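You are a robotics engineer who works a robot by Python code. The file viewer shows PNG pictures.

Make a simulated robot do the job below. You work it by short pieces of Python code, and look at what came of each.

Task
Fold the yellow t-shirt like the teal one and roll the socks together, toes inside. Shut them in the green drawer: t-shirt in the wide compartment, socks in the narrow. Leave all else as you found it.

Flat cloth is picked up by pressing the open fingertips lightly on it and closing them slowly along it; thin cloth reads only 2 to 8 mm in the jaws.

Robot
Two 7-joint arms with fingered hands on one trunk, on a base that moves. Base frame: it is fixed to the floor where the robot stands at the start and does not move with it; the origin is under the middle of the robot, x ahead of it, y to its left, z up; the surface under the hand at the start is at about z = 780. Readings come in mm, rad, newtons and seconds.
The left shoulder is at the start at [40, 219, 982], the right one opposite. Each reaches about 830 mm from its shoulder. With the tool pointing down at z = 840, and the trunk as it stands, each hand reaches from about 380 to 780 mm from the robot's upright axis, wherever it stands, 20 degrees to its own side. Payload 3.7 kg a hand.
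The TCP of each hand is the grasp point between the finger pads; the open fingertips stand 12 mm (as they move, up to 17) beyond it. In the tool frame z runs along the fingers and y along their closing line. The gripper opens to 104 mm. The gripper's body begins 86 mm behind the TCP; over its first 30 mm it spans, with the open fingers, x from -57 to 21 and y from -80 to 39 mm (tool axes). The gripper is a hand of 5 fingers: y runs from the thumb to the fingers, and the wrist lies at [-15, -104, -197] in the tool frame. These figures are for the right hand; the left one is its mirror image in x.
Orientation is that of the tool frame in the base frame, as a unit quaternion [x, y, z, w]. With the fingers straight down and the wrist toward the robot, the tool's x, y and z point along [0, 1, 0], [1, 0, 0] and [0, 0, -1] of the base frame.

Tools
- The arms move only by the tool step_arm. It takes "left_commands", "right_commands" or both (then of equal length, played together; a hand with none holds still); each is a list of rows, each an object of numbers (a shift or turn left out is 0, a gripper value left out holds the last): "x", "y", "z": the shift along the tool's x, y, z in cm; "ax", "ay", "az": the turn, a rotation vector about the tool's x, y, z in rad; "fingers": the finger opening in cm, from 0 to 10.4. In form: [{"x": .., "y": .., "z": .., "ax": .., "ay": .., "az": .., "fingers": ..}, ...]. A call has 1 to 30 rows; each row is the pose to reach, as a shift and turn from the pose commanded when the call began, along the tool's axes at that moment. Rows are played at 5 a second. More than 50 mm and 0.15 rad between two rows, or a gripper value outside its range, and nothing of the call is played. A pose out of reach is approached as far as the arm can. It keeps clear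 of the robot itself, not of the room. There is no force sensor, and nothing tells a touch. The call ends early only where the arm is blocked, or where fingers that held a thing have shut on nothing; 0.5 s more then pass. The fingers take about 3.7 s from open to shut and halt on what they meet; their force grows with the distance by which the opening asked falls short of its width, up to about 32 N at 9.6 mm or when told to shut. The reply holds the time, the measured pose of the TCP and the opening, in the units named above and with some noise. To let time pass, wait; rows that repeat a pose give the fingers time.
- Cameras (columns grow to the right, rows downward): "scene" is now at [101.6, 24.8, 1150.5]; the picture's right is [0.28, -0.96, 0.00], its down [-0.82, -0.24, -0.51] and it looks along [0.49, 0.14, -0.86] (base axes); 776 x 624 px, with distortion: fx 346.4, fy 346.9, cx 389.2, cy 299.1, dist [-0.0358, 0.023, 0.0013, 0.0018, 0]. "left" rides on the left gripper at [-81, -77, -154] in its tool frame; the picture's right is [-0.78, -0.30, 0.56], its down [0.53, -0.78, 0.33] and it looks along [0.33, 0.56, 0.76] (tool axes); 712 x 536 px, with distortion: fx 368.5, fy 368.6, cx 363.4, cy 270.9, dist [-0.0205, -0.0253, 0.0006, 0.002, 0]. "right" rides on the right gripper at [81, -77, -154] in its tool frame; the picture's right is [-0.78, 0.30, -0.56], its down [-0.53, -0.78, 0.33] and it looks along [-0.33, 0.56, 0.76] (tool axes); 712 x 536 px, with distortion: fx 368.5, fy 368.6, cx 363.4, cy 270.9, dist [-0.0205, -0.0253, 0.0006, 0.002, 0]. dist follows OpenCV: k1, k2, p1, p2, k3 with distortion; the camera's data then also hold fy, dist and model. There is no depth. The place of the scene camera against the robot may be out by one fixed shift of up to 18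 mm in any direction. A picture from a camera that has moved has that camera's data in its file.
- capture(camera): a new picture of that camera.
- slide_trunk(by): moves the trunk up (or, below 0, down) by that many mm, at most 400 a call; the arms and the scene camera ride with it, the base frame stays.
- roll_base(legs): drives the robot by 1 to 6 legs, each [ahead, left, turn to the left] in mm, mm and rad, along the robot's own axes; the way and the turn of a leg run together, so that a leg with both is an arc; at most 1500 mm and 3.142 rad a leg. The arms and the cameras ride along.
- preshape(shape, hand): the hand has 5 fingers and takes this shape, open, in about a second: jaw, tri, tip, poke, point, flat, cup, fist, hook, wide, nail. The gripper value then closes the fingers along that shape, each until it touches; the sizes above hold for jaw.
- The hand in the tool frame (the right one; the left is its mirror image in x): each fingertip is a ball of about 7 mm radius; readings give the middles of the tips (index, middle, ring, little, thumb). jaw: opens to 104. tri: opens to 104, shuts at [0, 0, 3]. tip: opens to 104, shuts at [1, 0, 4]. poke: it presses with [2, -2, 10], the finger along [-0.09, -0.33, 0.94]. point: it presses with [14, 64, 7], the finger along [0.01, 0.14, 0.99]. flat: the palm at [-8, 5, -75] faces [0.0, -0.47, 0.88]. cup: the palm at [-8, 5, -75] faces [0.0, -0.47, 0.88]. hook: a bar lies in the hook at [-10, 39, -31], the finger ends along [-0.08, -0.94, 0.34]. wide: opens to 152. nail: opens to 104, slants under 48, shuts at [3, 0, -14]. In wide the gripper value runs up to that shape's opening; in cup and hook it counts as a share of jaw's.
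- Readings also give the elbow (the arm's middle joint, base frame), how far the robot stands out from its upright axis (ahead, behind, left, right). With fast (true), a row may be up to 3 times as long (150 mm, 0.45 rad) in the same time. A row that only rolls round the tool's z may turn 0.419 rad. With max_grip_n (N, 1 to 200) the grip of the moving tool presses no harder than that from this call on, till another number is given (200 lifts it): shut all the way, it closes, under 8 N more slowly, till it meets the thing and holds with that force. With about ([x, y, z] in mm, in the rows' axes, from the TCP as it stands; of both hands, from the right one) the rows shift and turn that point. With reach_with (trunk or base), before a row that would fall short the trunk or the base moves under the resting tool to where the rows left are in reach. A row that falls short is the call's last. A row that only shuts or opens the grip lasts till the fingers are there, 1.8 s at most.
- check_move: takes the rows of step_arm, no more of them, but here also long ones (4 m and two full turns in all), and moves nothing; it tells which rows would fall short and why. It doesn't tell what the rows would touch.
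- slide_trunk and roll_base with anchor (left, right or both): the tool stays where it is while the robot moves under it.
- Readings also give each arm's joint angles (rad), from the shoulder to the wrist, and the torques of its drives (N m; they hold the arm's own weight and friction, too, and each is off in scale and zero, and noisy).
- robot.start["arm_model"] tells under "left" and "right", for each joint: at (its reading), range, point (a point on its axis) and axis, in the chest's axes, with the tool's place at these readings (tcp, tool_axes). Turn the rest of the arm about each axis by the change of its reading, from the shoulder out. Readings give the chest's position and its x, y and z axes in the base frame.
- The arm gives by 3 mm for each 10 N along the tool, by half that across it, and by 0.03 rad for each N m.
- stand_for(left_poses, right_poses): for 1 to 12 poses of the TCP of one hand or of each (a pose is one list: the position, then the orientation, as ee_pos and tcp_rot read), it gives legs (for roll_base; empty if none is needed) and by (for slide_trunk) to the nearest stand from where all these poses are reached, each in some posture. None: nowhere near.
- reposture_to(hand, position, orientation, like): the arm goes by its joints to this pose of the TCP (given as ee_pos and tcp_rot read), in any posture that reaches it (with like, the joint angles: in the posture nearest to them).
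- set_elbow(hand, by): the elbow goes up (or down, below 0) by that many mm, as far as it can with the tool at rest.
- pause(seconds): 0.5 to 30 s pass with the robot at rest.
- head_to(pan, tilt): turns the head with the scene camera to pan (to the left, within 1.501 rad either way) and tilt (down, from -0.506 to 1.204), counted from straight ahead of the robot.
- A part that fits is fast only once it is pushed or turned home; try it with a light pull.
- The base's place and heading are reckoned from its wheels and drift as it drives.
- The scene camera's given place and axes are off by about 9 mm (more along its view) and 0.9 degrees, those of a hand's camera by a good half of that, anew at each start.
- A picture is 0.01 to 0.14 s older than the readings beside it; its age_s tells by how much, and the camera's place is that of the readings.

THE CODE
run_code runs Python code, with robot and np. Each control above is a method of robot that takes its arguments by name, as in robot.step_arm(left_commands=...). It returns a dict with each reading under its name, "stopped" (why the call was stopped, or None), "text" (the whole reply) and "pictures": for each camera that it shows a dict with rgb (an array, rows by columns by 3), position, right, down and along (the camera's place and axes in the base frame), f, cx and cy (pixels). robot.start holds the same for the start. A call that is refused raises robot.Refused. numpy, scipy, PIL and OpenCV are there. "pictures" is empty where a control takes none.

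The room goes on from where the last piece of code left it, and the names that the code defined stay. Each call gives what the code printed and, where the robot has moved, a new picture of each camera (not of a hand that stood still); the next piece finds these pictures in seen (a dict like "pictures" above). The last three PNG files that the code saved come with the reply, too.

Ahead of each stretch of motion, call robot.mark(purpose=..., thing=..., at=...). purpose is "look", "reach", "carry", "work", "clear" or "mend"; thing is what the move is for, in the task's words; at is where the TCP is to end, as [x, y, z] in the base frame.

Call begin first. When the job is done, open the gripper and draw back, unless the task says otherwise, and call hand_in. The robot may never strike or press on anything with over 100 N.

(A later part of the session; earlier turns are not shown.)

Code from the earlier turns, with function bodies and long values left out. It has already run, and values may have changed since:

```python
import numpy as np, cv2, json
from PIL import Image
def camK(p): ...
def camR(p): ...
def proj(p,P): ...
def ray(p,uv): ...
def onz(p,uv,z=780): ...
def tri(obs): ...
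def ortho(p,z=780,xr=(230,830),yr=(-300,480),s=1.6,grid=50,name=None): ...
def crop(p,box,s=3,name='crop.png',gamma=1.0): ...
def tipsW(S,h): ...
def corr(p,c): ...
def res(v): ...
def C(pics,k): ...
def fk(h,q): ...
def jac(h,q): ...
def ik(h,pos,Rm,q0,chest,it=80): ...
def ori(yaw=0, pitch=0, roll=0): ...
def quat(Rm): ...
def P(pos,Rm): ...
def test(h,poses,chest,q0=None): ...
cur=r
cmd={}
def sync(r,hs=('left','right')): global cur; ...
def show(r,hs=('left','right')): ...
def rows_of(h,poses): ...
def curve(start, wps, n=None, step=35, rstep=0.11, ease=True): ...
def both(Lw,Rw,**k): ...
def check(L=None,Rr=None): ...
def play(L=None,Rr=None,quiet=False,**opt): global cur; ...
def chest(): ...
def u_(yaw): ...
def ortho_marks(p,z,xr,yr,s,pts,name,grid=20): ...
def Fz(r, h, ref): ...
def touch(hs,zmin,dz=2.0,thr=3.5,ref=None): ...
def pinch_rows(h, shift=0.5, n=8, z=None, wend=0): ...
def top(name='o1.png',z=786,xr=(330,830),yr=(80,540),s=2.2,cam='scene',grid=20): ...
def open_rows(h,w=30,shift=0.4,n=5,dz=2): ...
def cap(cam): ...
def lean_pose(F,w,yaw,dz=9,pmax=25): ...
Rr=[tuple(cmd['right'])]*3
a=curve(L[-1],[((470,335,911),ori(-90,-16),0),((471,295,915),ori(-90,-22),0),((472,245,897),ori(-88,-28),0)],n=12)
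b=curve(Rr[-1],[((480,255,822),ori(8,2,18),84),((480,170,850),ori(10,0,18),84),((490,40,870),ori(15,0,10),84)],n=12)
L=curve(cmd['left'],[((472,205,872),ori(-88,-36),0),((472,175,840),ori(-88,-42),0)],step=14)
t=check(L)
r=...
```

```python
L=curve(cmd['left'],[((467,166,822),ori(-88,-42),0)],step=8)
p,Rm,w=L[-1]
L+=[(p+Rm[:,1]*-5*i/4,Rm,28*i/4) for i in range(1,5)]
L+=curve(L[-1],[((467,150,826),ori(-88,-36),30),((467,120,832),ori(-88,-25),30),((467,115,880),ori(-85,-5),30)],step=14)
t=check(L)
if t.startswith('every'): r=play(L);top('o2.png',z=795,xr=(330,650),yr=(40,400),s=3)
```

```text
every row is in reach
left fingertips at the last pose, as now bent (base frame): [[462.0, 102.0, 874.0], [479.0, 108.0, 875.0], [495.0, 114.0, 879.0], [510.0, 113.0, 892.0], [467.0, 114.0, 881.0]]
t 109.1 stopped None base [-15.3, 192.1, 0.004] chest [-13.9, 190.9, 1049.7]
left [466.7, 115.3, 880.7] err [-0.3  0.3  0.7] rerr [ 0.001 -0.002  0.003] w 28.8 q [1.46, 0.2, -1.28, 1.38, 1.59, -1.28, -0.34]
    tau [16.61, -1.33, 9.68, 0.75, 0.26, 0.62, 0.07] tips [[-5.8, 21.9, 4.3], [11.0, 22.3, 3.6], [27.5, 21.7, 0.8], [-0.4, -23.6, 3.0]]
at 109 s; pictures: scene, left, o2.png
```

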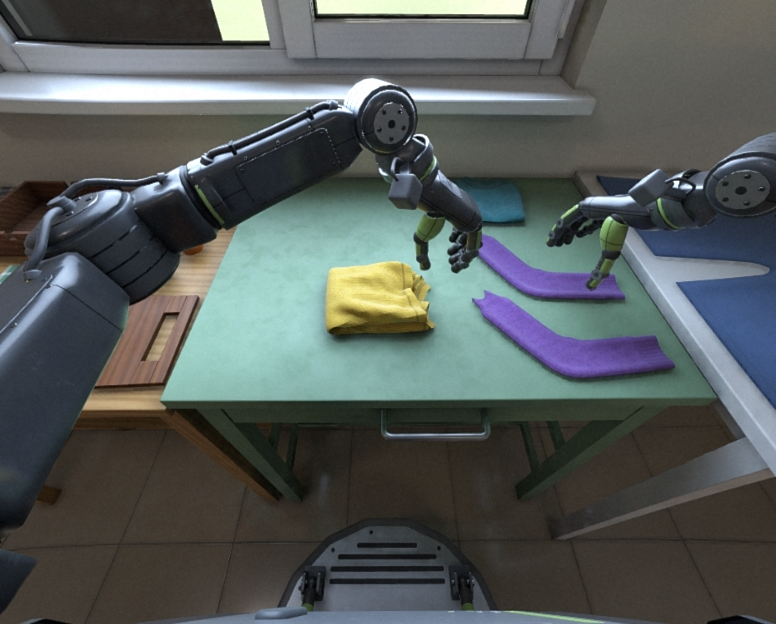

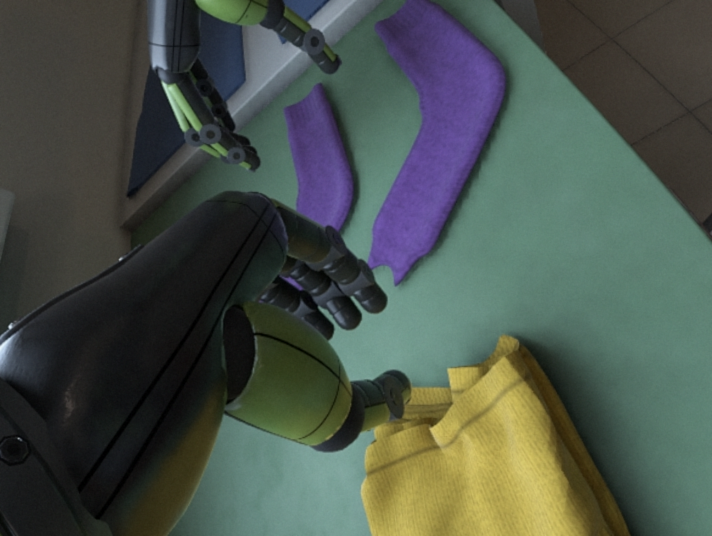

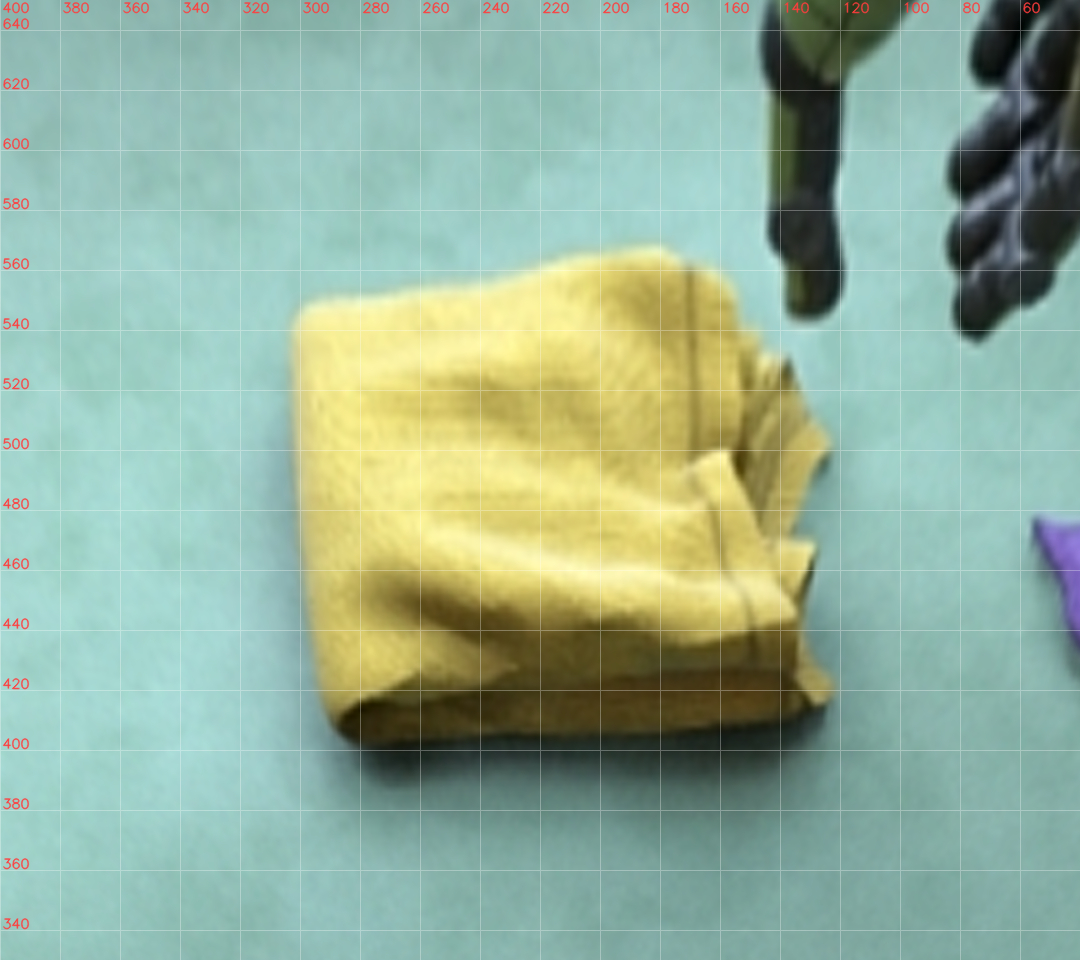

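```python
PK0={k:cap(k) for k in('scene','left','right')}
robot.mark(purpose='reach',thing='far sock',at=[517,-170,800])
r=robot.roll_base(legs=[[0,-170,0]],anchor='left');sync(r);show(r)
top('o2.png',z=787,xr=(290,760),yr=(-330,200),s=2.2);
```

```text
t 113.2 stopped None base [-10.9, 17.7, 0.003] chest [-12.9, 20.4, 1050.0]
left [467.1, 113.7, 880.2] err [0. 0. 0.] rerr [0. 0. 0.] w 28.8 q [1.4, 0.64, -1.21, 1.61, 1.73, -1.36, -0.55]
    tau [15.42, -0.37, 9.67, 0.4, 0.33, 0.59, 0.24] tips [[-5.8, 21.9, 4.3], [11.0, 22.3, 3.6], [27.5, 21.7, 0.8], [-0.4, -23.6, 3.0]]
right [491.5, -262.0, 870.0] err [0. 0. 0.] rerr [0. 0. 0.] w 82.0 q [1.59, 1.23, -1.56, 1.84, 1.49, -0.94, 0.44]
    tau [9.74, -0.91, 7.42, -0.1, 0.03, 0.99, -0.06] tips [[5.6, 48.5, 3.6], [-11.3, 49.9, 4.2], [-27.6, 47.8, -0.1], [-0.1, -49.9, 3.3]]
at 113 s; pictures: scene, right, o2.png
```

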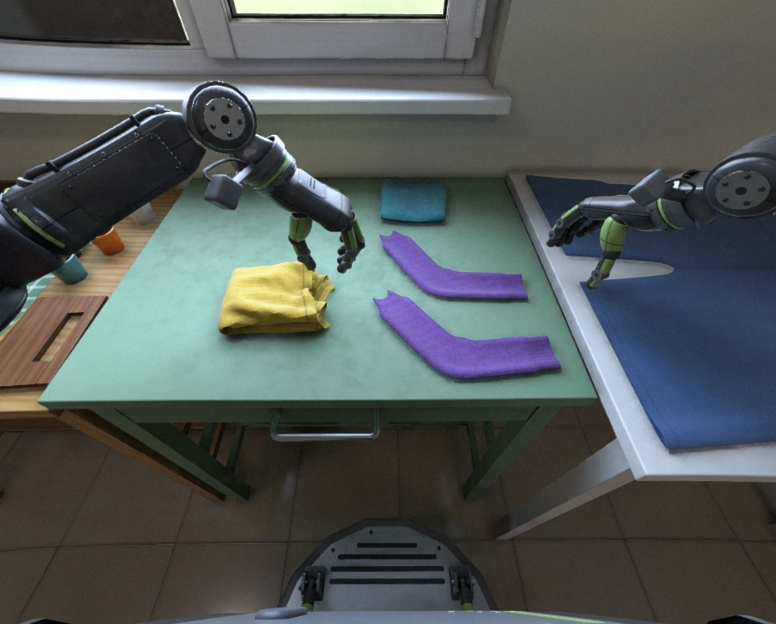

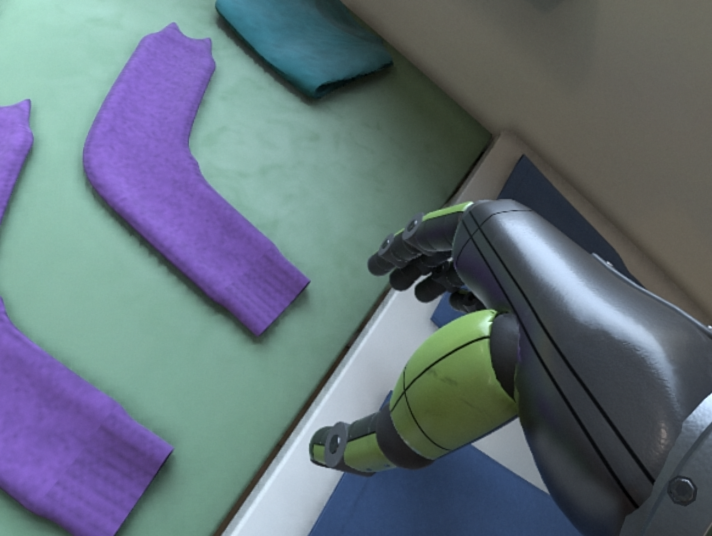

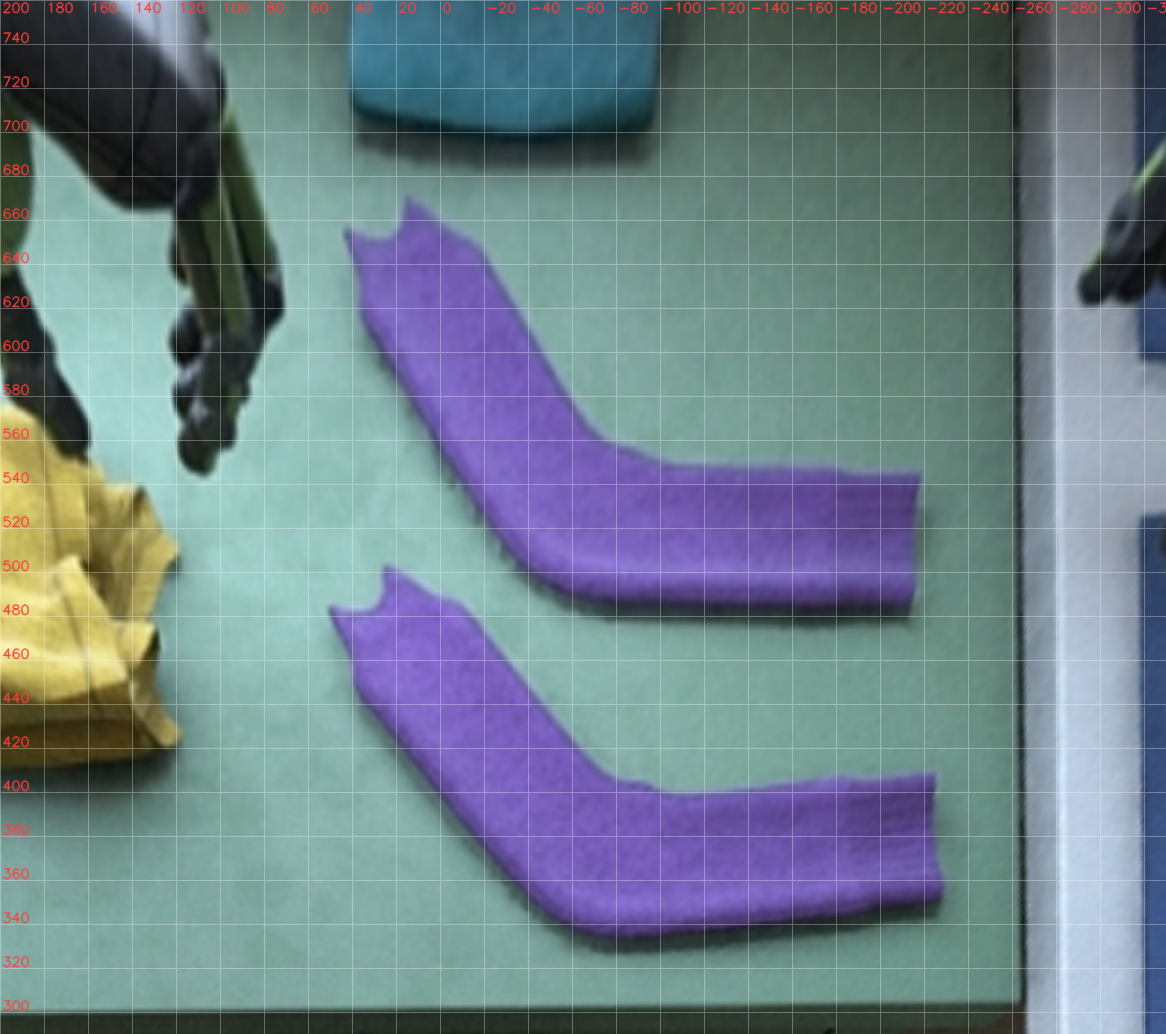

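```python
ps_=cap('scene');pr_=cap('right')
print('grey',tri([(ps_,(507,172)),(pr_,(500,131))]),tri([(ps_,(527,176)),(pr_,(523,154))]),'cuff',tri([(ps_,(522,274)),(pr_,(309,280))]),tri([(ps_,(528,299)),(pr_,(257,336))]))
gL=np.array([610,-4,0.]);gR=np.array([516,-145,0.])
robot.mark(purpose='reach',thing='far sock',at=[516,-145,795])
L,Rr=both([((560,45,855),ori(-70),36),((gL[0],gL[1],812),ori(-59),36)],[((508,-175,848),ori(5,0,3),45),((gR[0],gR[1],812),ori(0),36)],step=22)
t=check(L,Rr)
if t.startswith('every'):
    r=play(L,Rr)
    a=ortho_marks(cap('left'),787,(530,690),(-80,80),3.5,tipsW(cur,'left'),None)
    b=ortho_marks(cap('right'),787,(440,600),(-230,-70),3.5,tipsW(cur,'right'),None)
    Image.fromarray(np.hstack([a,b])).save('o1.png')
```

```text
grey (array([ 870.8, -261. ,  807.8]), [0.2, 0.2]) (array([ 832.1, -295.7,  822.3]), [2.6, 2.6]) cuff (array([ 539.9, -216.3,  792.3]), [1.2, 1.2]) (array([ 486.1, -215.8,  784.3]), [0.3, 0.3])
every row is in reach
left fingertips at the last pose, as now bent (base frame): [[616.0, -26.0, 808.0], [631.0, -18.0, 808.0], [645.0, -9.0, 811.0], [660.0, -4.0, 824.0], [598.0, 15.0, 809.0]]
right fingertips at the last pose, as now bent (base frame): [[565.0, -139.0, 808.0], [565.0, -156.0, 808.0], [565.0, -173.0, 812.0], [563.0, -187.0, 826.0], [466.0, -145.0, 809.0]]
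t 115.9 stopped None base [-10.9, 17.8, 0.003] chest [-12.0, 20.2, 1050.4]
left [610.1, -4.7, 811.9] err [ 0.1 -0.7 -0.1] rerr [ 0.     0.    -0.001] w 35.2 q [1.36, 0.16, -1.27, 0.93, 1.46, -1.04, -0.35]
    tau [18.74, 0.07, 7.75, 2.35, 0.18, 0.87, 0.17] tips [[-6.0, 25.0, 3.7], [10.7, 24.8, 4.4], [27.7, 25.0, 1.6], [0.4, -25.4, 3.2]]
right [516.1, -145.0, 811.7] err [ 0.1  0.  -0.3] rerr [ 0.    -0.003 -0.   ] w 36.4 q [1.53, 0.8, -1.65, 1.91, 0.89, -1.22, 1.25]
    tau [13.38, -0.49, 7.39, 0.66, -0.51, 0.26, -0.06] tips [[6.3, 25.1, 4.0], [-11.4, 25.5, 5.1], [-28.3, 25.9, 0.0], [0.2, -26.4, 2.0]]
at 116 s; pictures: scene, right, left, o1.png
```

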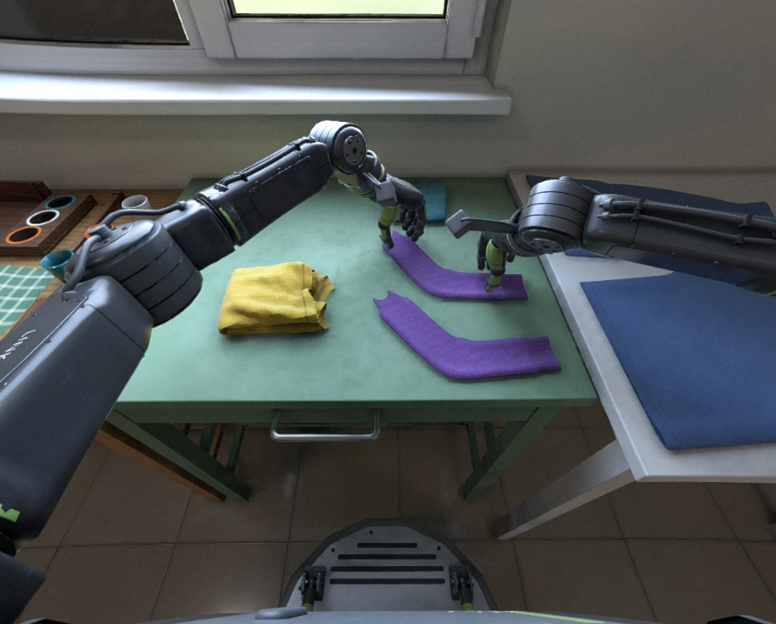

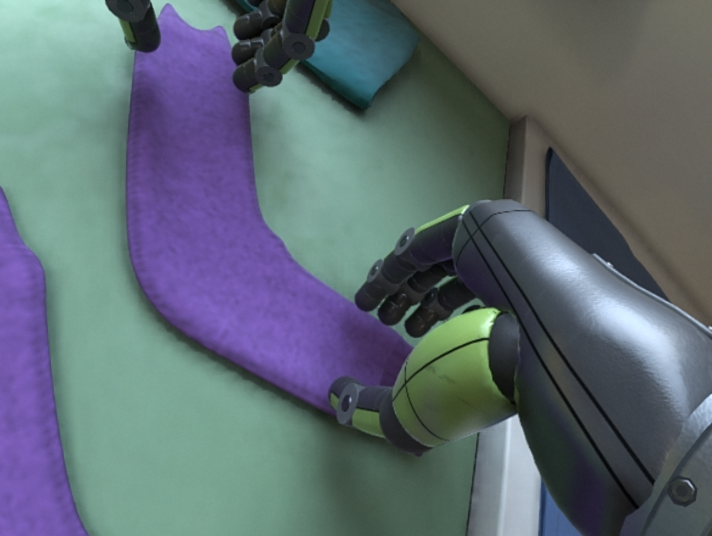

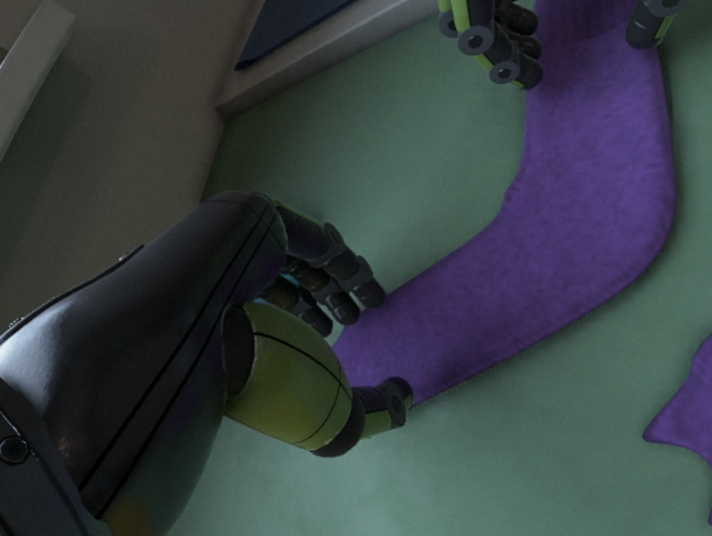

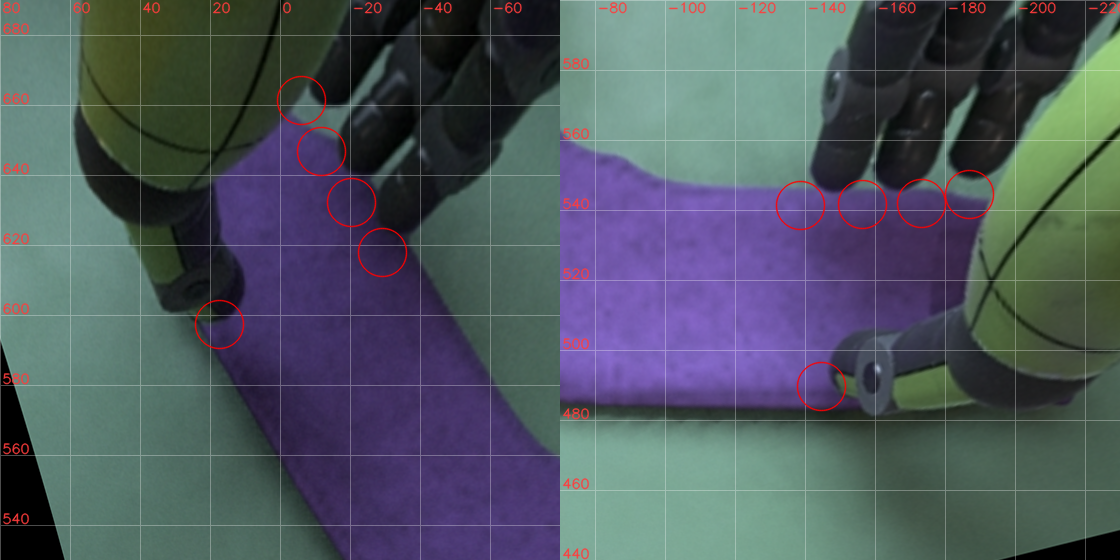

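```python
ref=cur
L,Rr=both([((gL[0],gL[1],792),ori(-59),36)],[((gR[0],gR[1],792.5),ori(0),36)],step=6)
r=play(L,Rr);print(Fz(r,'left',ref),Fz(r,'right',ref))
zl=792-(2 if r['left_ee_pos'][2]<793.5 else 0);zr=792.5-(2 if r['right_ee_pos'][2]<793.8 else 0)
r=play(pinch_rows('left',-0.12,z=zl),pinch_rows('right',-0.12,z=zr))
```

```text
t 117.5 stopped None base [-10.9, 17.8, 0.003] chest [-12.5, 20.1, 1050.4]
left [610.4, -4.5, 792.6] err [ 0.4 -0.5  0.6] rerr [-0.001 -0.002  0.002] w 35.2 q [1.33, 0.15, -1.27, 0.91, 1.44, -1.01, -0.38]
    tau [18.09, -1.15, 7.33, 2.02, 0.18, 0.67, 0.12] tips [[-6.0, 25.0, 3.7], [10.7, 24.8, 4.4], [27.7, 25.0, 1.6], [0.4, -25.4, 3.2]]
right [516.5, -145.0, 793.0] err [0.5 0.  0.5] rerr [-0.    -0.003 -0.   ] w 36.4 q [1.49, 0.8, -1.66, 1.89, 0.84, -1.2, 1.27]
    tau [11.25, -1.18, 6.26, 0.42, -0.44, 0.46, 0.02] tips [[6.3, 25.1, 4.0], [-11.4, 25.5, 5.1], [-28.3, 25.9, 0.0], [0.2, -26.4, 2.0]]
[-1.   1.9  1.9] [-2.4 -1.7  5.2]
STOPPED time: 121.1
left_ee_pos: [608.1, -1.6, 792.8]
left_tcp_rot: [0.963, 0.268, 0.001, 0.002]
left_width: 0.4
left_shape: jaw
left_fingertips: [[-5.4, 10.0, 5.9], [10.1, 1.6, -0.3], [28.5, 2.7, -0.6], [43.3, 3.9, -11.7], [0.3, 5.9, -2.7]]
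left_joint angles: [1.342, 0.175, -1.307, 0.942, 1.473, -0.993, -0.361]
left_joint torques: [17.23, -0.4, 6.58, 2.3, 0.04, 0.48, 0.16]
left_elbow: [332.9, 278.1, 985.1]
right_ee_pos: [512.5, -143.3, 793.3]
right_tcp_rot: [0.707, 0.708, 0.004, 0.001]
right_width: 0.0
right_shape: jaw
right_fingertips: [[5.8, 0.8, 3.2], [-13.1, 0.1, 2.7], [-28.5, -0.1, 0.4], [-42.3, 1.9, -12.0], [-2.9, 14.0, -5.5]]
right_joint angles: [1.484, 0.805, -1.658, 1.911, 0.836, -1.201, 1.279]
right_joint torques: [12.17, 0.07, 6.54, 0.72, -0.53, 0.22, -0.03]
right_elbow: [260.0, -410.9, 1029.0]
left joints allow a turn about the tool's z of: [0.349, -1.92]
right joints allow a turn about the tool's z of: [2.269, -3.491]
trunk travel left (down, up): [-288.0, 183.0]
robot x, y, heading: [-10.9, 17.8, 0.003]
stands out: [690.0, 400.0, 330.0, 500.0]
chest position: [-12.4, 20.3, 1050.3]
chest axes: [[1.0, 0.0042, -0.0023], [-0.0042, 1.0, 0.0008], [0.0023, -0.0008, 1.0]]
head pan, tilt: [0.002, 0.85]
stopped in row 10 (right hand): the held thing left the tool; the commanded pose is now the measured one
t 121.1 stopped stopped in row 10 (right hand): the held thing left the tool; the commanded pose is now the measured one base [-10.9, 17.8, 0.003] chest [-12.4, 20.3, 1050.3]
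left [608.1, -1.6, 792.8] err [ 0.  -0.8  2.8] rerr [-0.003 -0.003  0.002] w 0.4 q [1.34, 0.18, -1.31, 0.94, 1.47, -0.99, -0.36]
    tau [17.23, -0.4, 6.58, 2.3, 0.04, 0.48, 0.16] tips [[-5.4, 10.0, 5.9], [10.1, 1.6, -0.3], [28.5, 2.7, -0.6], [0.3, 5.9, -2.7]]
right [512.5, -143.3, 793.3] err [0.2 1.7 2.8] rerr [ 0.004 -0.007  0.001] w 0.0 q [1.48, 0.8, -1.66, 1.91, 0.84, -1.2, 1.28]
    tau [12.17, 0.07, 6.54, 0.72, -0.53, 0.22, -0.03] tips [[5.8, 0.8, 3.2], [-13.1, 0.1, 2.7], [-28.5, -0.1, 0.4], [-2.9, 14.0, -5.5]]
at 121 s; pictures: scene, right, left
```

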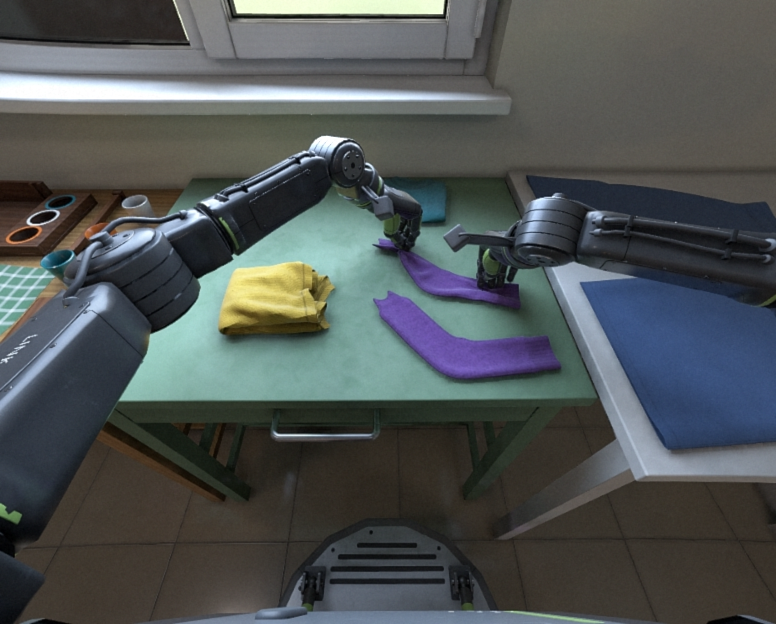

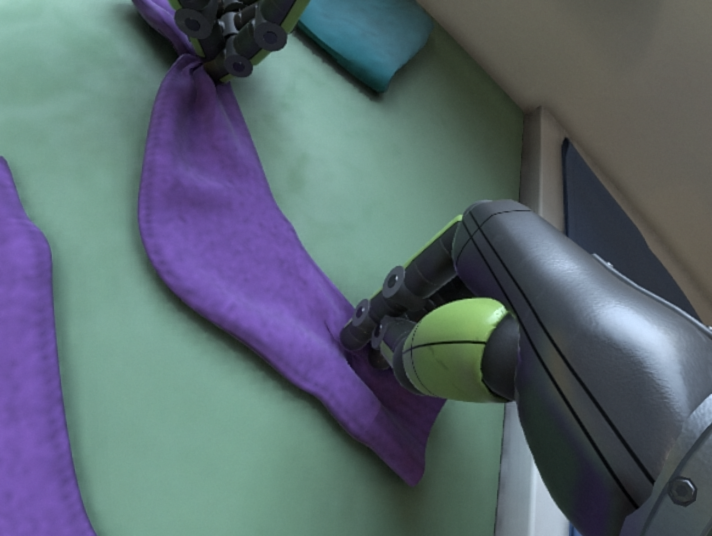

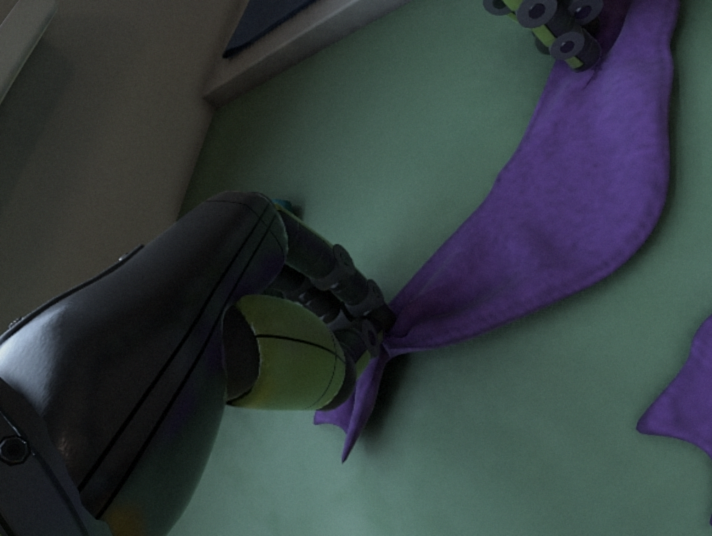

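```python
sync(r)
a=ortho_marks(cap('right'),785,(420,600),(-240,-40),4,[], 'o1.png')
top('o2.png',z=785,xr=(290,700),yr=(-280,100),s=2.4);
```

```text
at 124 s; pictures: o1.png, o2.png
```

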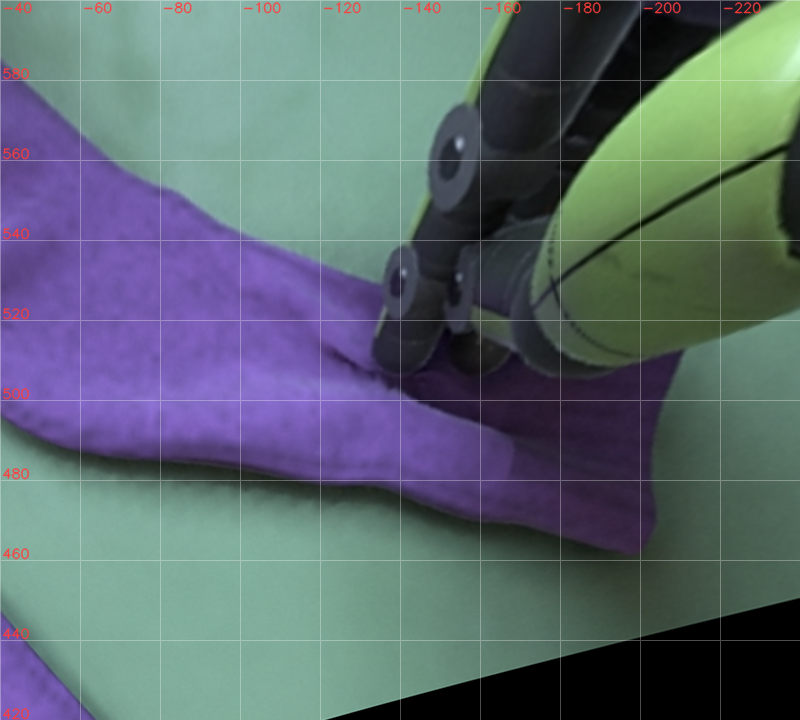

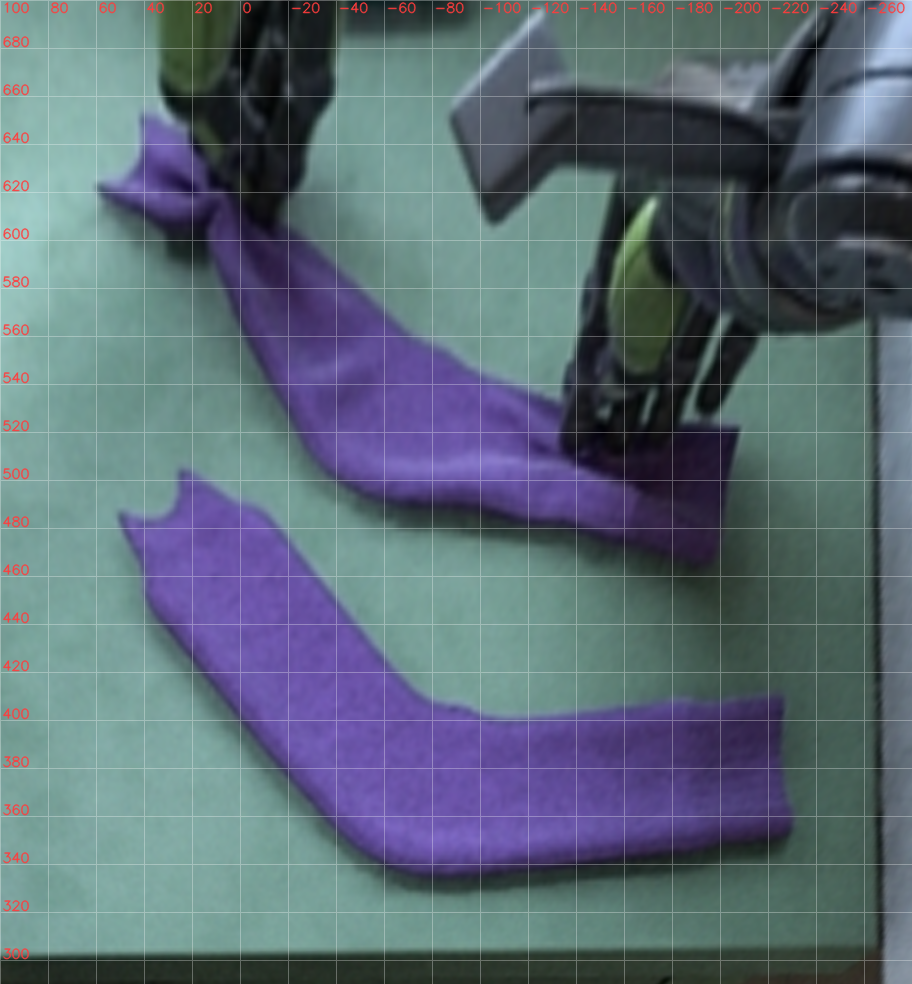

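```python
robot.mark(purpose='mend',thing='far sock: pinch leg anew',at=[503,-143,793])
cmd['right'][2]=0;cmd['left'][2]=0
e=lean_pose((524,-147,789.5),32,-10,dz=4.5)
Rr=curve(cmd['right'],[((508,-143,810),ori(-5,3),12),(e[0]+[0,0,16],e[1],32)],n=6)+[(e[0]+[0,0,12],e[1],32),(e[0]+[0,0,6],e[1],32),e,e]
r=play(None,Rr);print(Fz(r,'right',ref),tipsW(r,'right'))
ortho_marks(cap('right'),785,(420,600),(-240,-40),4,tipsW(r,'right'), 'o1.png');
```

```text
t 126.1 stopped None base [-10.9, 17.8, 0.003] chest [-13.2, 20.3, 1050.6]
right [500.7, -143.2, 794.8] err [-0.4 -0.2  3.3] rerr [-0.    -0.001  0.003] w 31.2 q [1.45, 0.78, -1.66, 2.01, 0.67, -1.38, 1.54]
    tau [10.16, -0.45, 4.8, 0.45, -0.26, 0.42, -0.01] tips [[6.0, 22.8, 3.6], [-10.1, 21.9, 3.4], [-27.2, 24.6, -0.3], [-1.9, -24.1, 3.3]]
[-1.1 -0.4  7.3] [[ 524.427 -141.223  793.415]
 [ 520.776 -156.93   793.53 ]
 [ 520.153 -174.176  797.477]
 [ 517.12  -190.089  809.611]
 [ 477.054 -141.032  789.191]]
at 126 s; pictures: scene, right, o1.png
```

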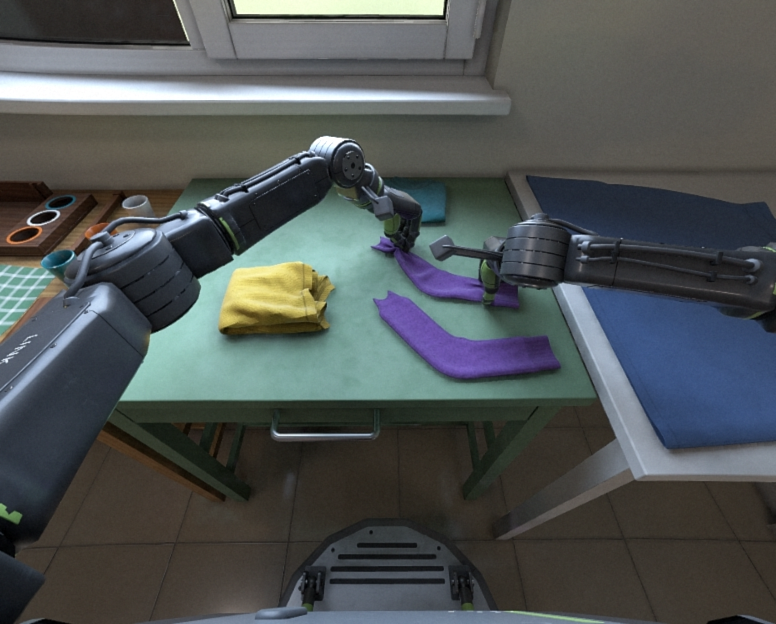

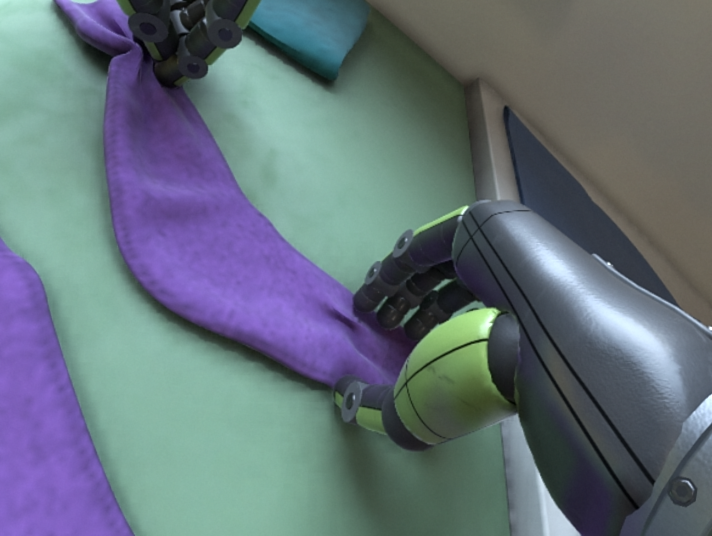

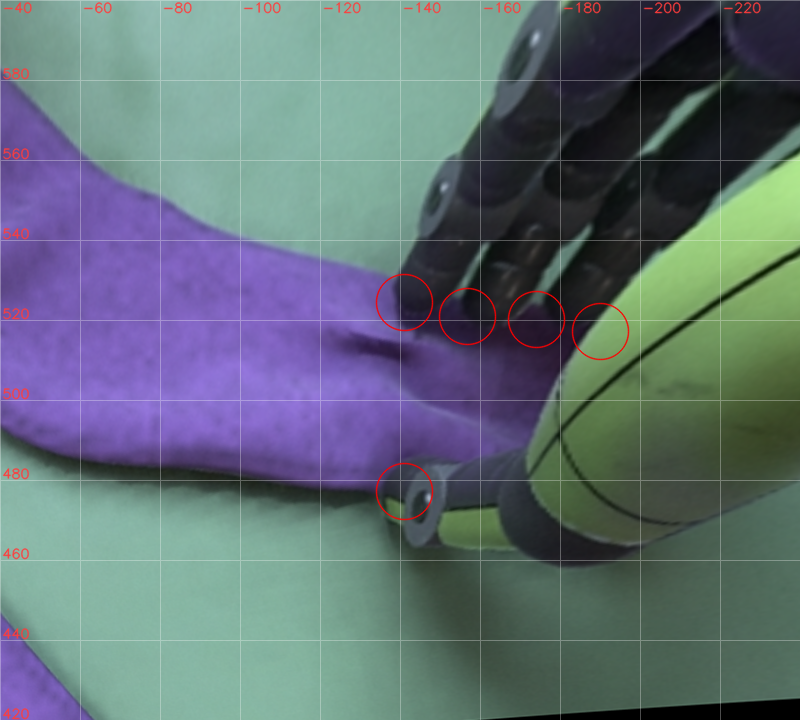

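```python
Rr=[(np.array([501+0.2*i,-143,790.3]),ori(-10,3+0.7*i),max(0,32-4*i)) for i in range(0,9)]
Rr+=[Rr[-1]]*2
r=play(None,Rr)
```

```text
t 128.8 stopped None base [-10.9, 17.7, 0.003] chest [-12.9, 20.4, 1050.1]
right [502.9, -144.2, 791.3] err [ 0.3 -1.2  1. ] rerr [ 0.002 -0.001 -0.002] w 6.0 q [1.45, 0.78, -1.7, 2.03, 0.59, -1.38, 1.59]
    tau [10.91, -0.45, 5.47, 1.12, -0.35, 0.17, -0.06] tips [[10.8, 10.1, 3.1], [-11.8, 11.2, 3.4], [-28.6, 4.9, -0.5], [0.1, 1.8, -1.7]]
at 129 s; pictures: scene, right
```

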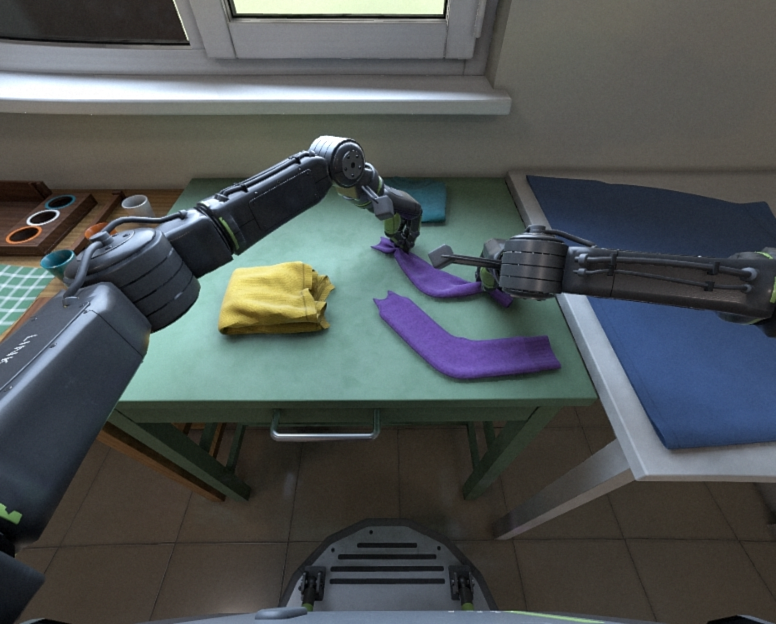

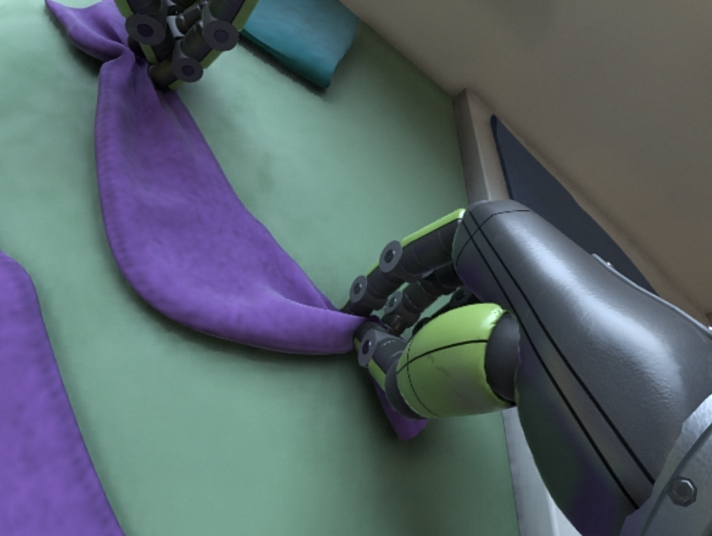

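```python
robot.mark(purpose='carry',thing='far sock onto near sock',at=[377,-162,799])
L,Rr=both([((600,-2,825),ori(-59),0),((530,-1,848),ori(-55),0),((446,0,835),ori(-51),0)],[((497,-144,825),ori(-8,8),0),((442,-152,848),ori(-2,6),0),((376,-162,835),ori(4,5),0)],step=20)
t=check(L,Rr)
if t.startswith('every'):
    r=play(L,Rr);top('o2.png',z=787,xr=(290,600),yr=(-280,100),s=2.4)
```

```text
every row is in reach
left fingertips at the last pose, as now bent (base frame): [[445.0, -11.0, 830.0], [455.0, 7.0, 833.0], [468.0, 17.0, 834.0], [481.0, 25.0, 846.0], [451.0, -6.0, 837.0]]
right fingertips at the last pose, as now bent (base frame): [[385.0, -151.0, 833.0], [388.0, -173.0, 832.0], [383.0, -190.0, 836.0], [386.0, -205.0, 848.0], [378.0, -161.0, 838.0]]
t 131.7 stopped None base [-10.9, 17.8, 0.003] chest [-13.7, 20.2, 1050.8]
left [445.8, 0.6, 833.9] err [-0.2  0.6 -1.1] rerr [0.002 0.001 0.   ] w 0.8 q [1.36, 0.48, -1.38, 1.87, 1.12, -1.14, 0.51]
    tau [14.3, -0.97, 10.33, 1.27, -0.19, 0.67, 0.1] tips [[-7.4, 4.2, 5.2], [12.3, 3.0, 4.5], [27.9, 4.2, -0.1], [2.1, -10.4, 1.0]]
right [375.8, -162.2, 835.3] err [-0.2 -0.2  0.3] rerr [ 0.004  0.004 -0.002] w 1.6 q [1.52, 1.1, -1.64, 2.5, 0.74, -1.38, 1.44]
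    tau [8.21, -0.93, 5.33, 0.59, -0.61, 0.26, -0.06] tips [[9.3, 10.5, 3.8], [-12.7, 9.8, 4.6], [-27.6, 3.3, 0.3], [-0.6, 3.4, -2.3]]
at 132 s; pictures: scene, right, left, o2.png
```

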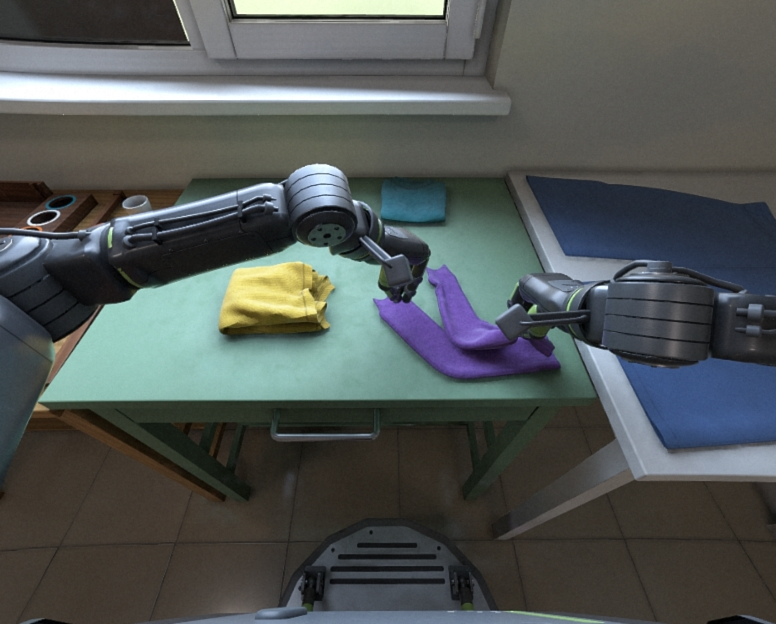

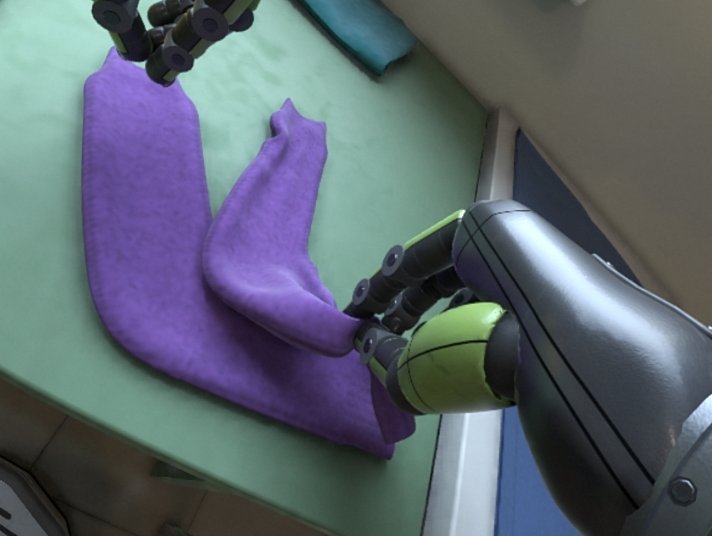

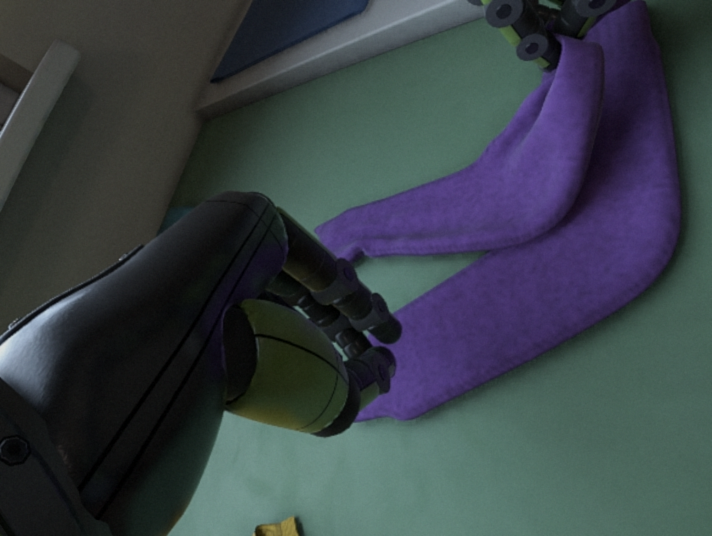

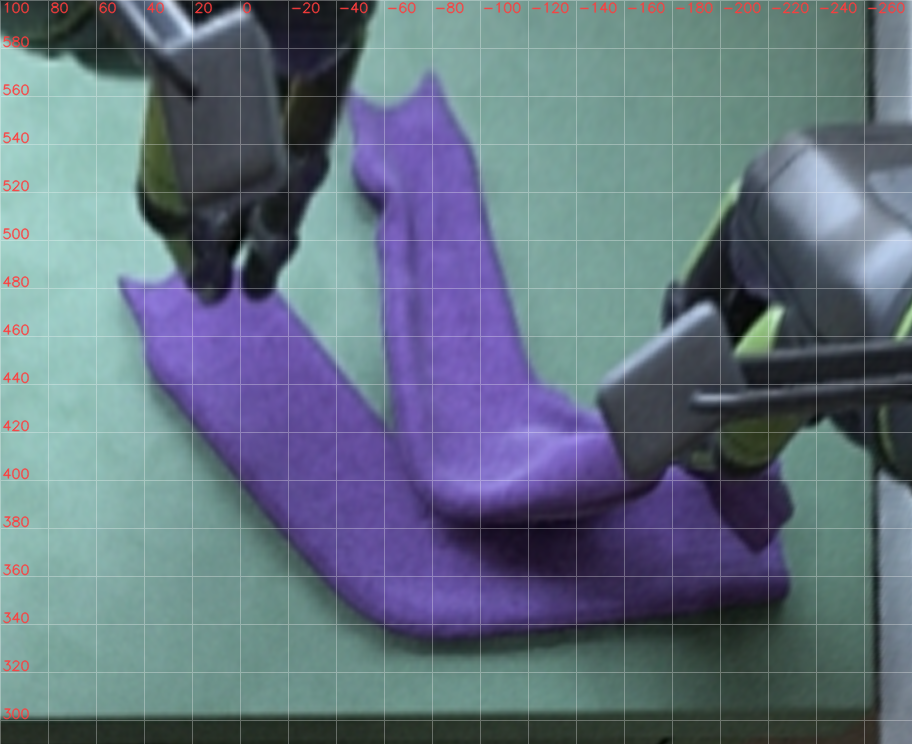

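```python
robot.mark(purpose='mend',thing='far sock: take foot again',at=[500,-78,792])
L=curve(cmd['left'],[((480,-50,832),ori(-70,2),35),((500,-78,810),ori(-80,3),42)],step=14)
t=check(L)
if t.startswith('every'):
    r=play(L);ortho_marks(cap('left'),785,(420,600),(-160,20),4,tipsW(r,'left'), 'o1.png')
```

```text
every row is in reach
left fingertips at the last pose, as now bent (base frame): [[493.0, -81.0, 806.0], [511.0, -77.0, 806.0], [528.0, -77.0, 809.0], [543.0, -76.0, 822.0], [500.0, -72.0, 809.0]]
t 134.1 stopped None base [-10.9, 17.8, 0.003] chest [-13.2, 19.7, 1051.0]
left [500.3, -78.8, 808.1] err [ 0.3 -0.8 -1.9] rerr [-0.006  0.    -0.   ] w 41.2 q [1.31, 0.19, -1.33, 1.28, 1.54, -1.02, -0.42]
    tau [16.39, -0.81, 9.76, 2.4, 0.32, 0.9, 0.15] tips [[-6.2, 27.9, 4.0], [11.8, 27.5, 4.0], [27.4, 29.0, 0.1], [-0.3, -29.6, 2.5]]
at 134 s; pictures: scene, left, o1.png
```

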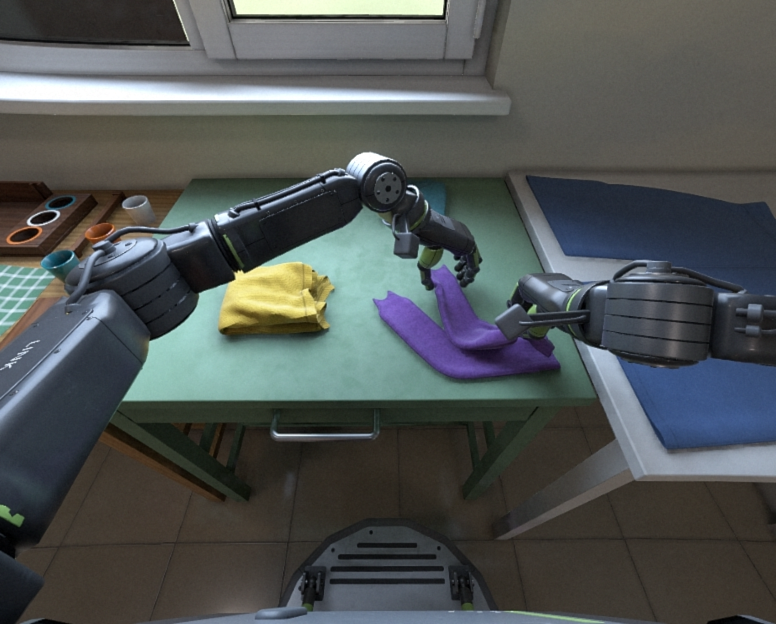

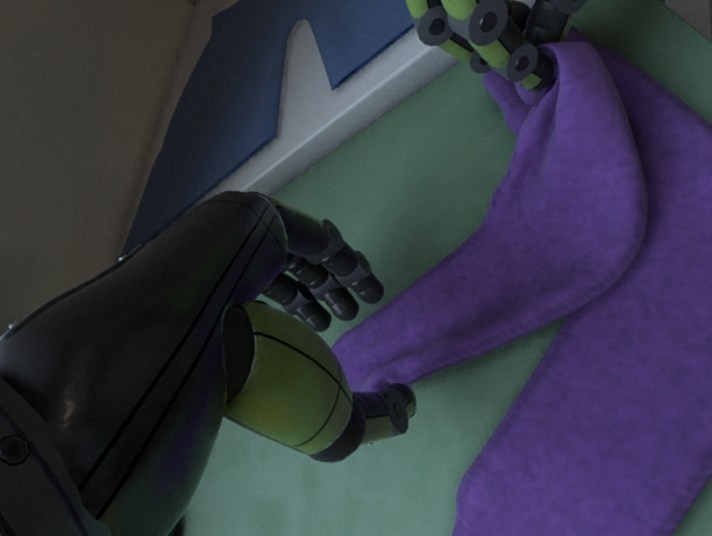

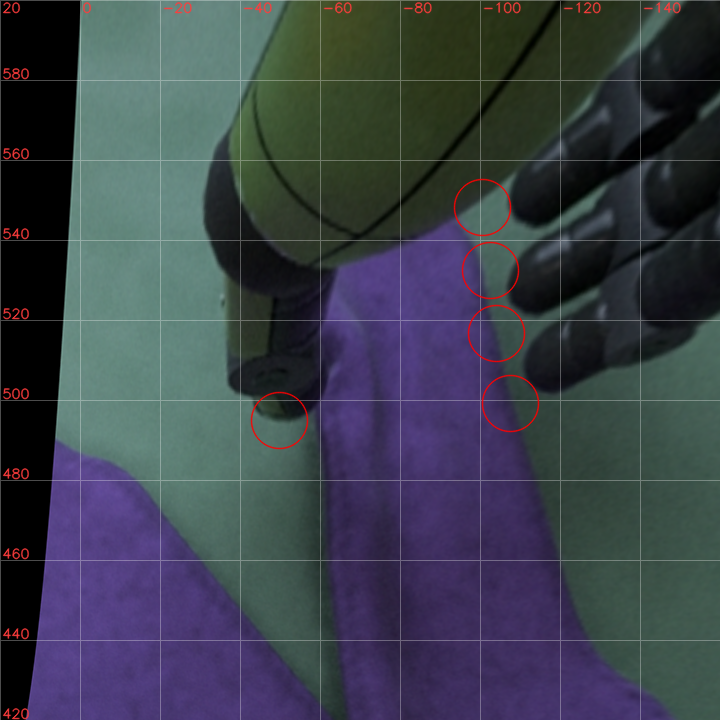

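```python
ref=cur
L=curve(cmd['left'],[((500,-79,791.5),ori(-80,3),42)],step=6)
r=play(L);print(Fz(r,'left',ref))
L=[(np.array([500,-79,791.]),ori(-80,3+0.6*i),max(0,42-5*i)) for i in range(0,10)];L+=[L[-1]]*2
r=play(L,max_grip_n=14)
```

```text
t 135.2 stopped None base [-10.9, 17.8, 0.003] chest [-13.6, 19.8, 1051.1]
left [500.0, -79.5, 792.4] err [ 0.  -0.5  0.9] rerr [-0.002  0.    -0.   ] w 41.2 q [1.29, 0.18, -1.34, 1.26, 1.52, -1.0, -0.43]
    tau [15.29, -1.95, 7.6, 1.44, 0.13, 0.38, 0.04] tips [[-6.2, 27.9, 4.0], [11.8, 27.5, 4.0], [27.4, 29.0, 0.1], [-0.3, -29.6, 2.5]]
[-1.4  2.7  4.8]
t 137.9 stopped None base [-10.9, 17.8, 0.003] chest [-13.2, 19.8, 1051.0]
left [500.0, -79.0, 790.2] err [ 0.   0.  -0.8] rerr [ 0.002 -0.001  0.002] w 9.6 q [1.23, 0.22, -1.31, 1.31, 1.53, -0.93, -0.47]
    tau [16.1, -2.01, 8.92, 2.62, 0.29, 0.71, 0.18] tips [[-6.4, 11.8, 4.1], [10.0, 10.0, 2.6], [26.7, 6.4, 0.4], [-2.0, -3.3, -0.5]]
at 138 s; pictures: scene, left
```

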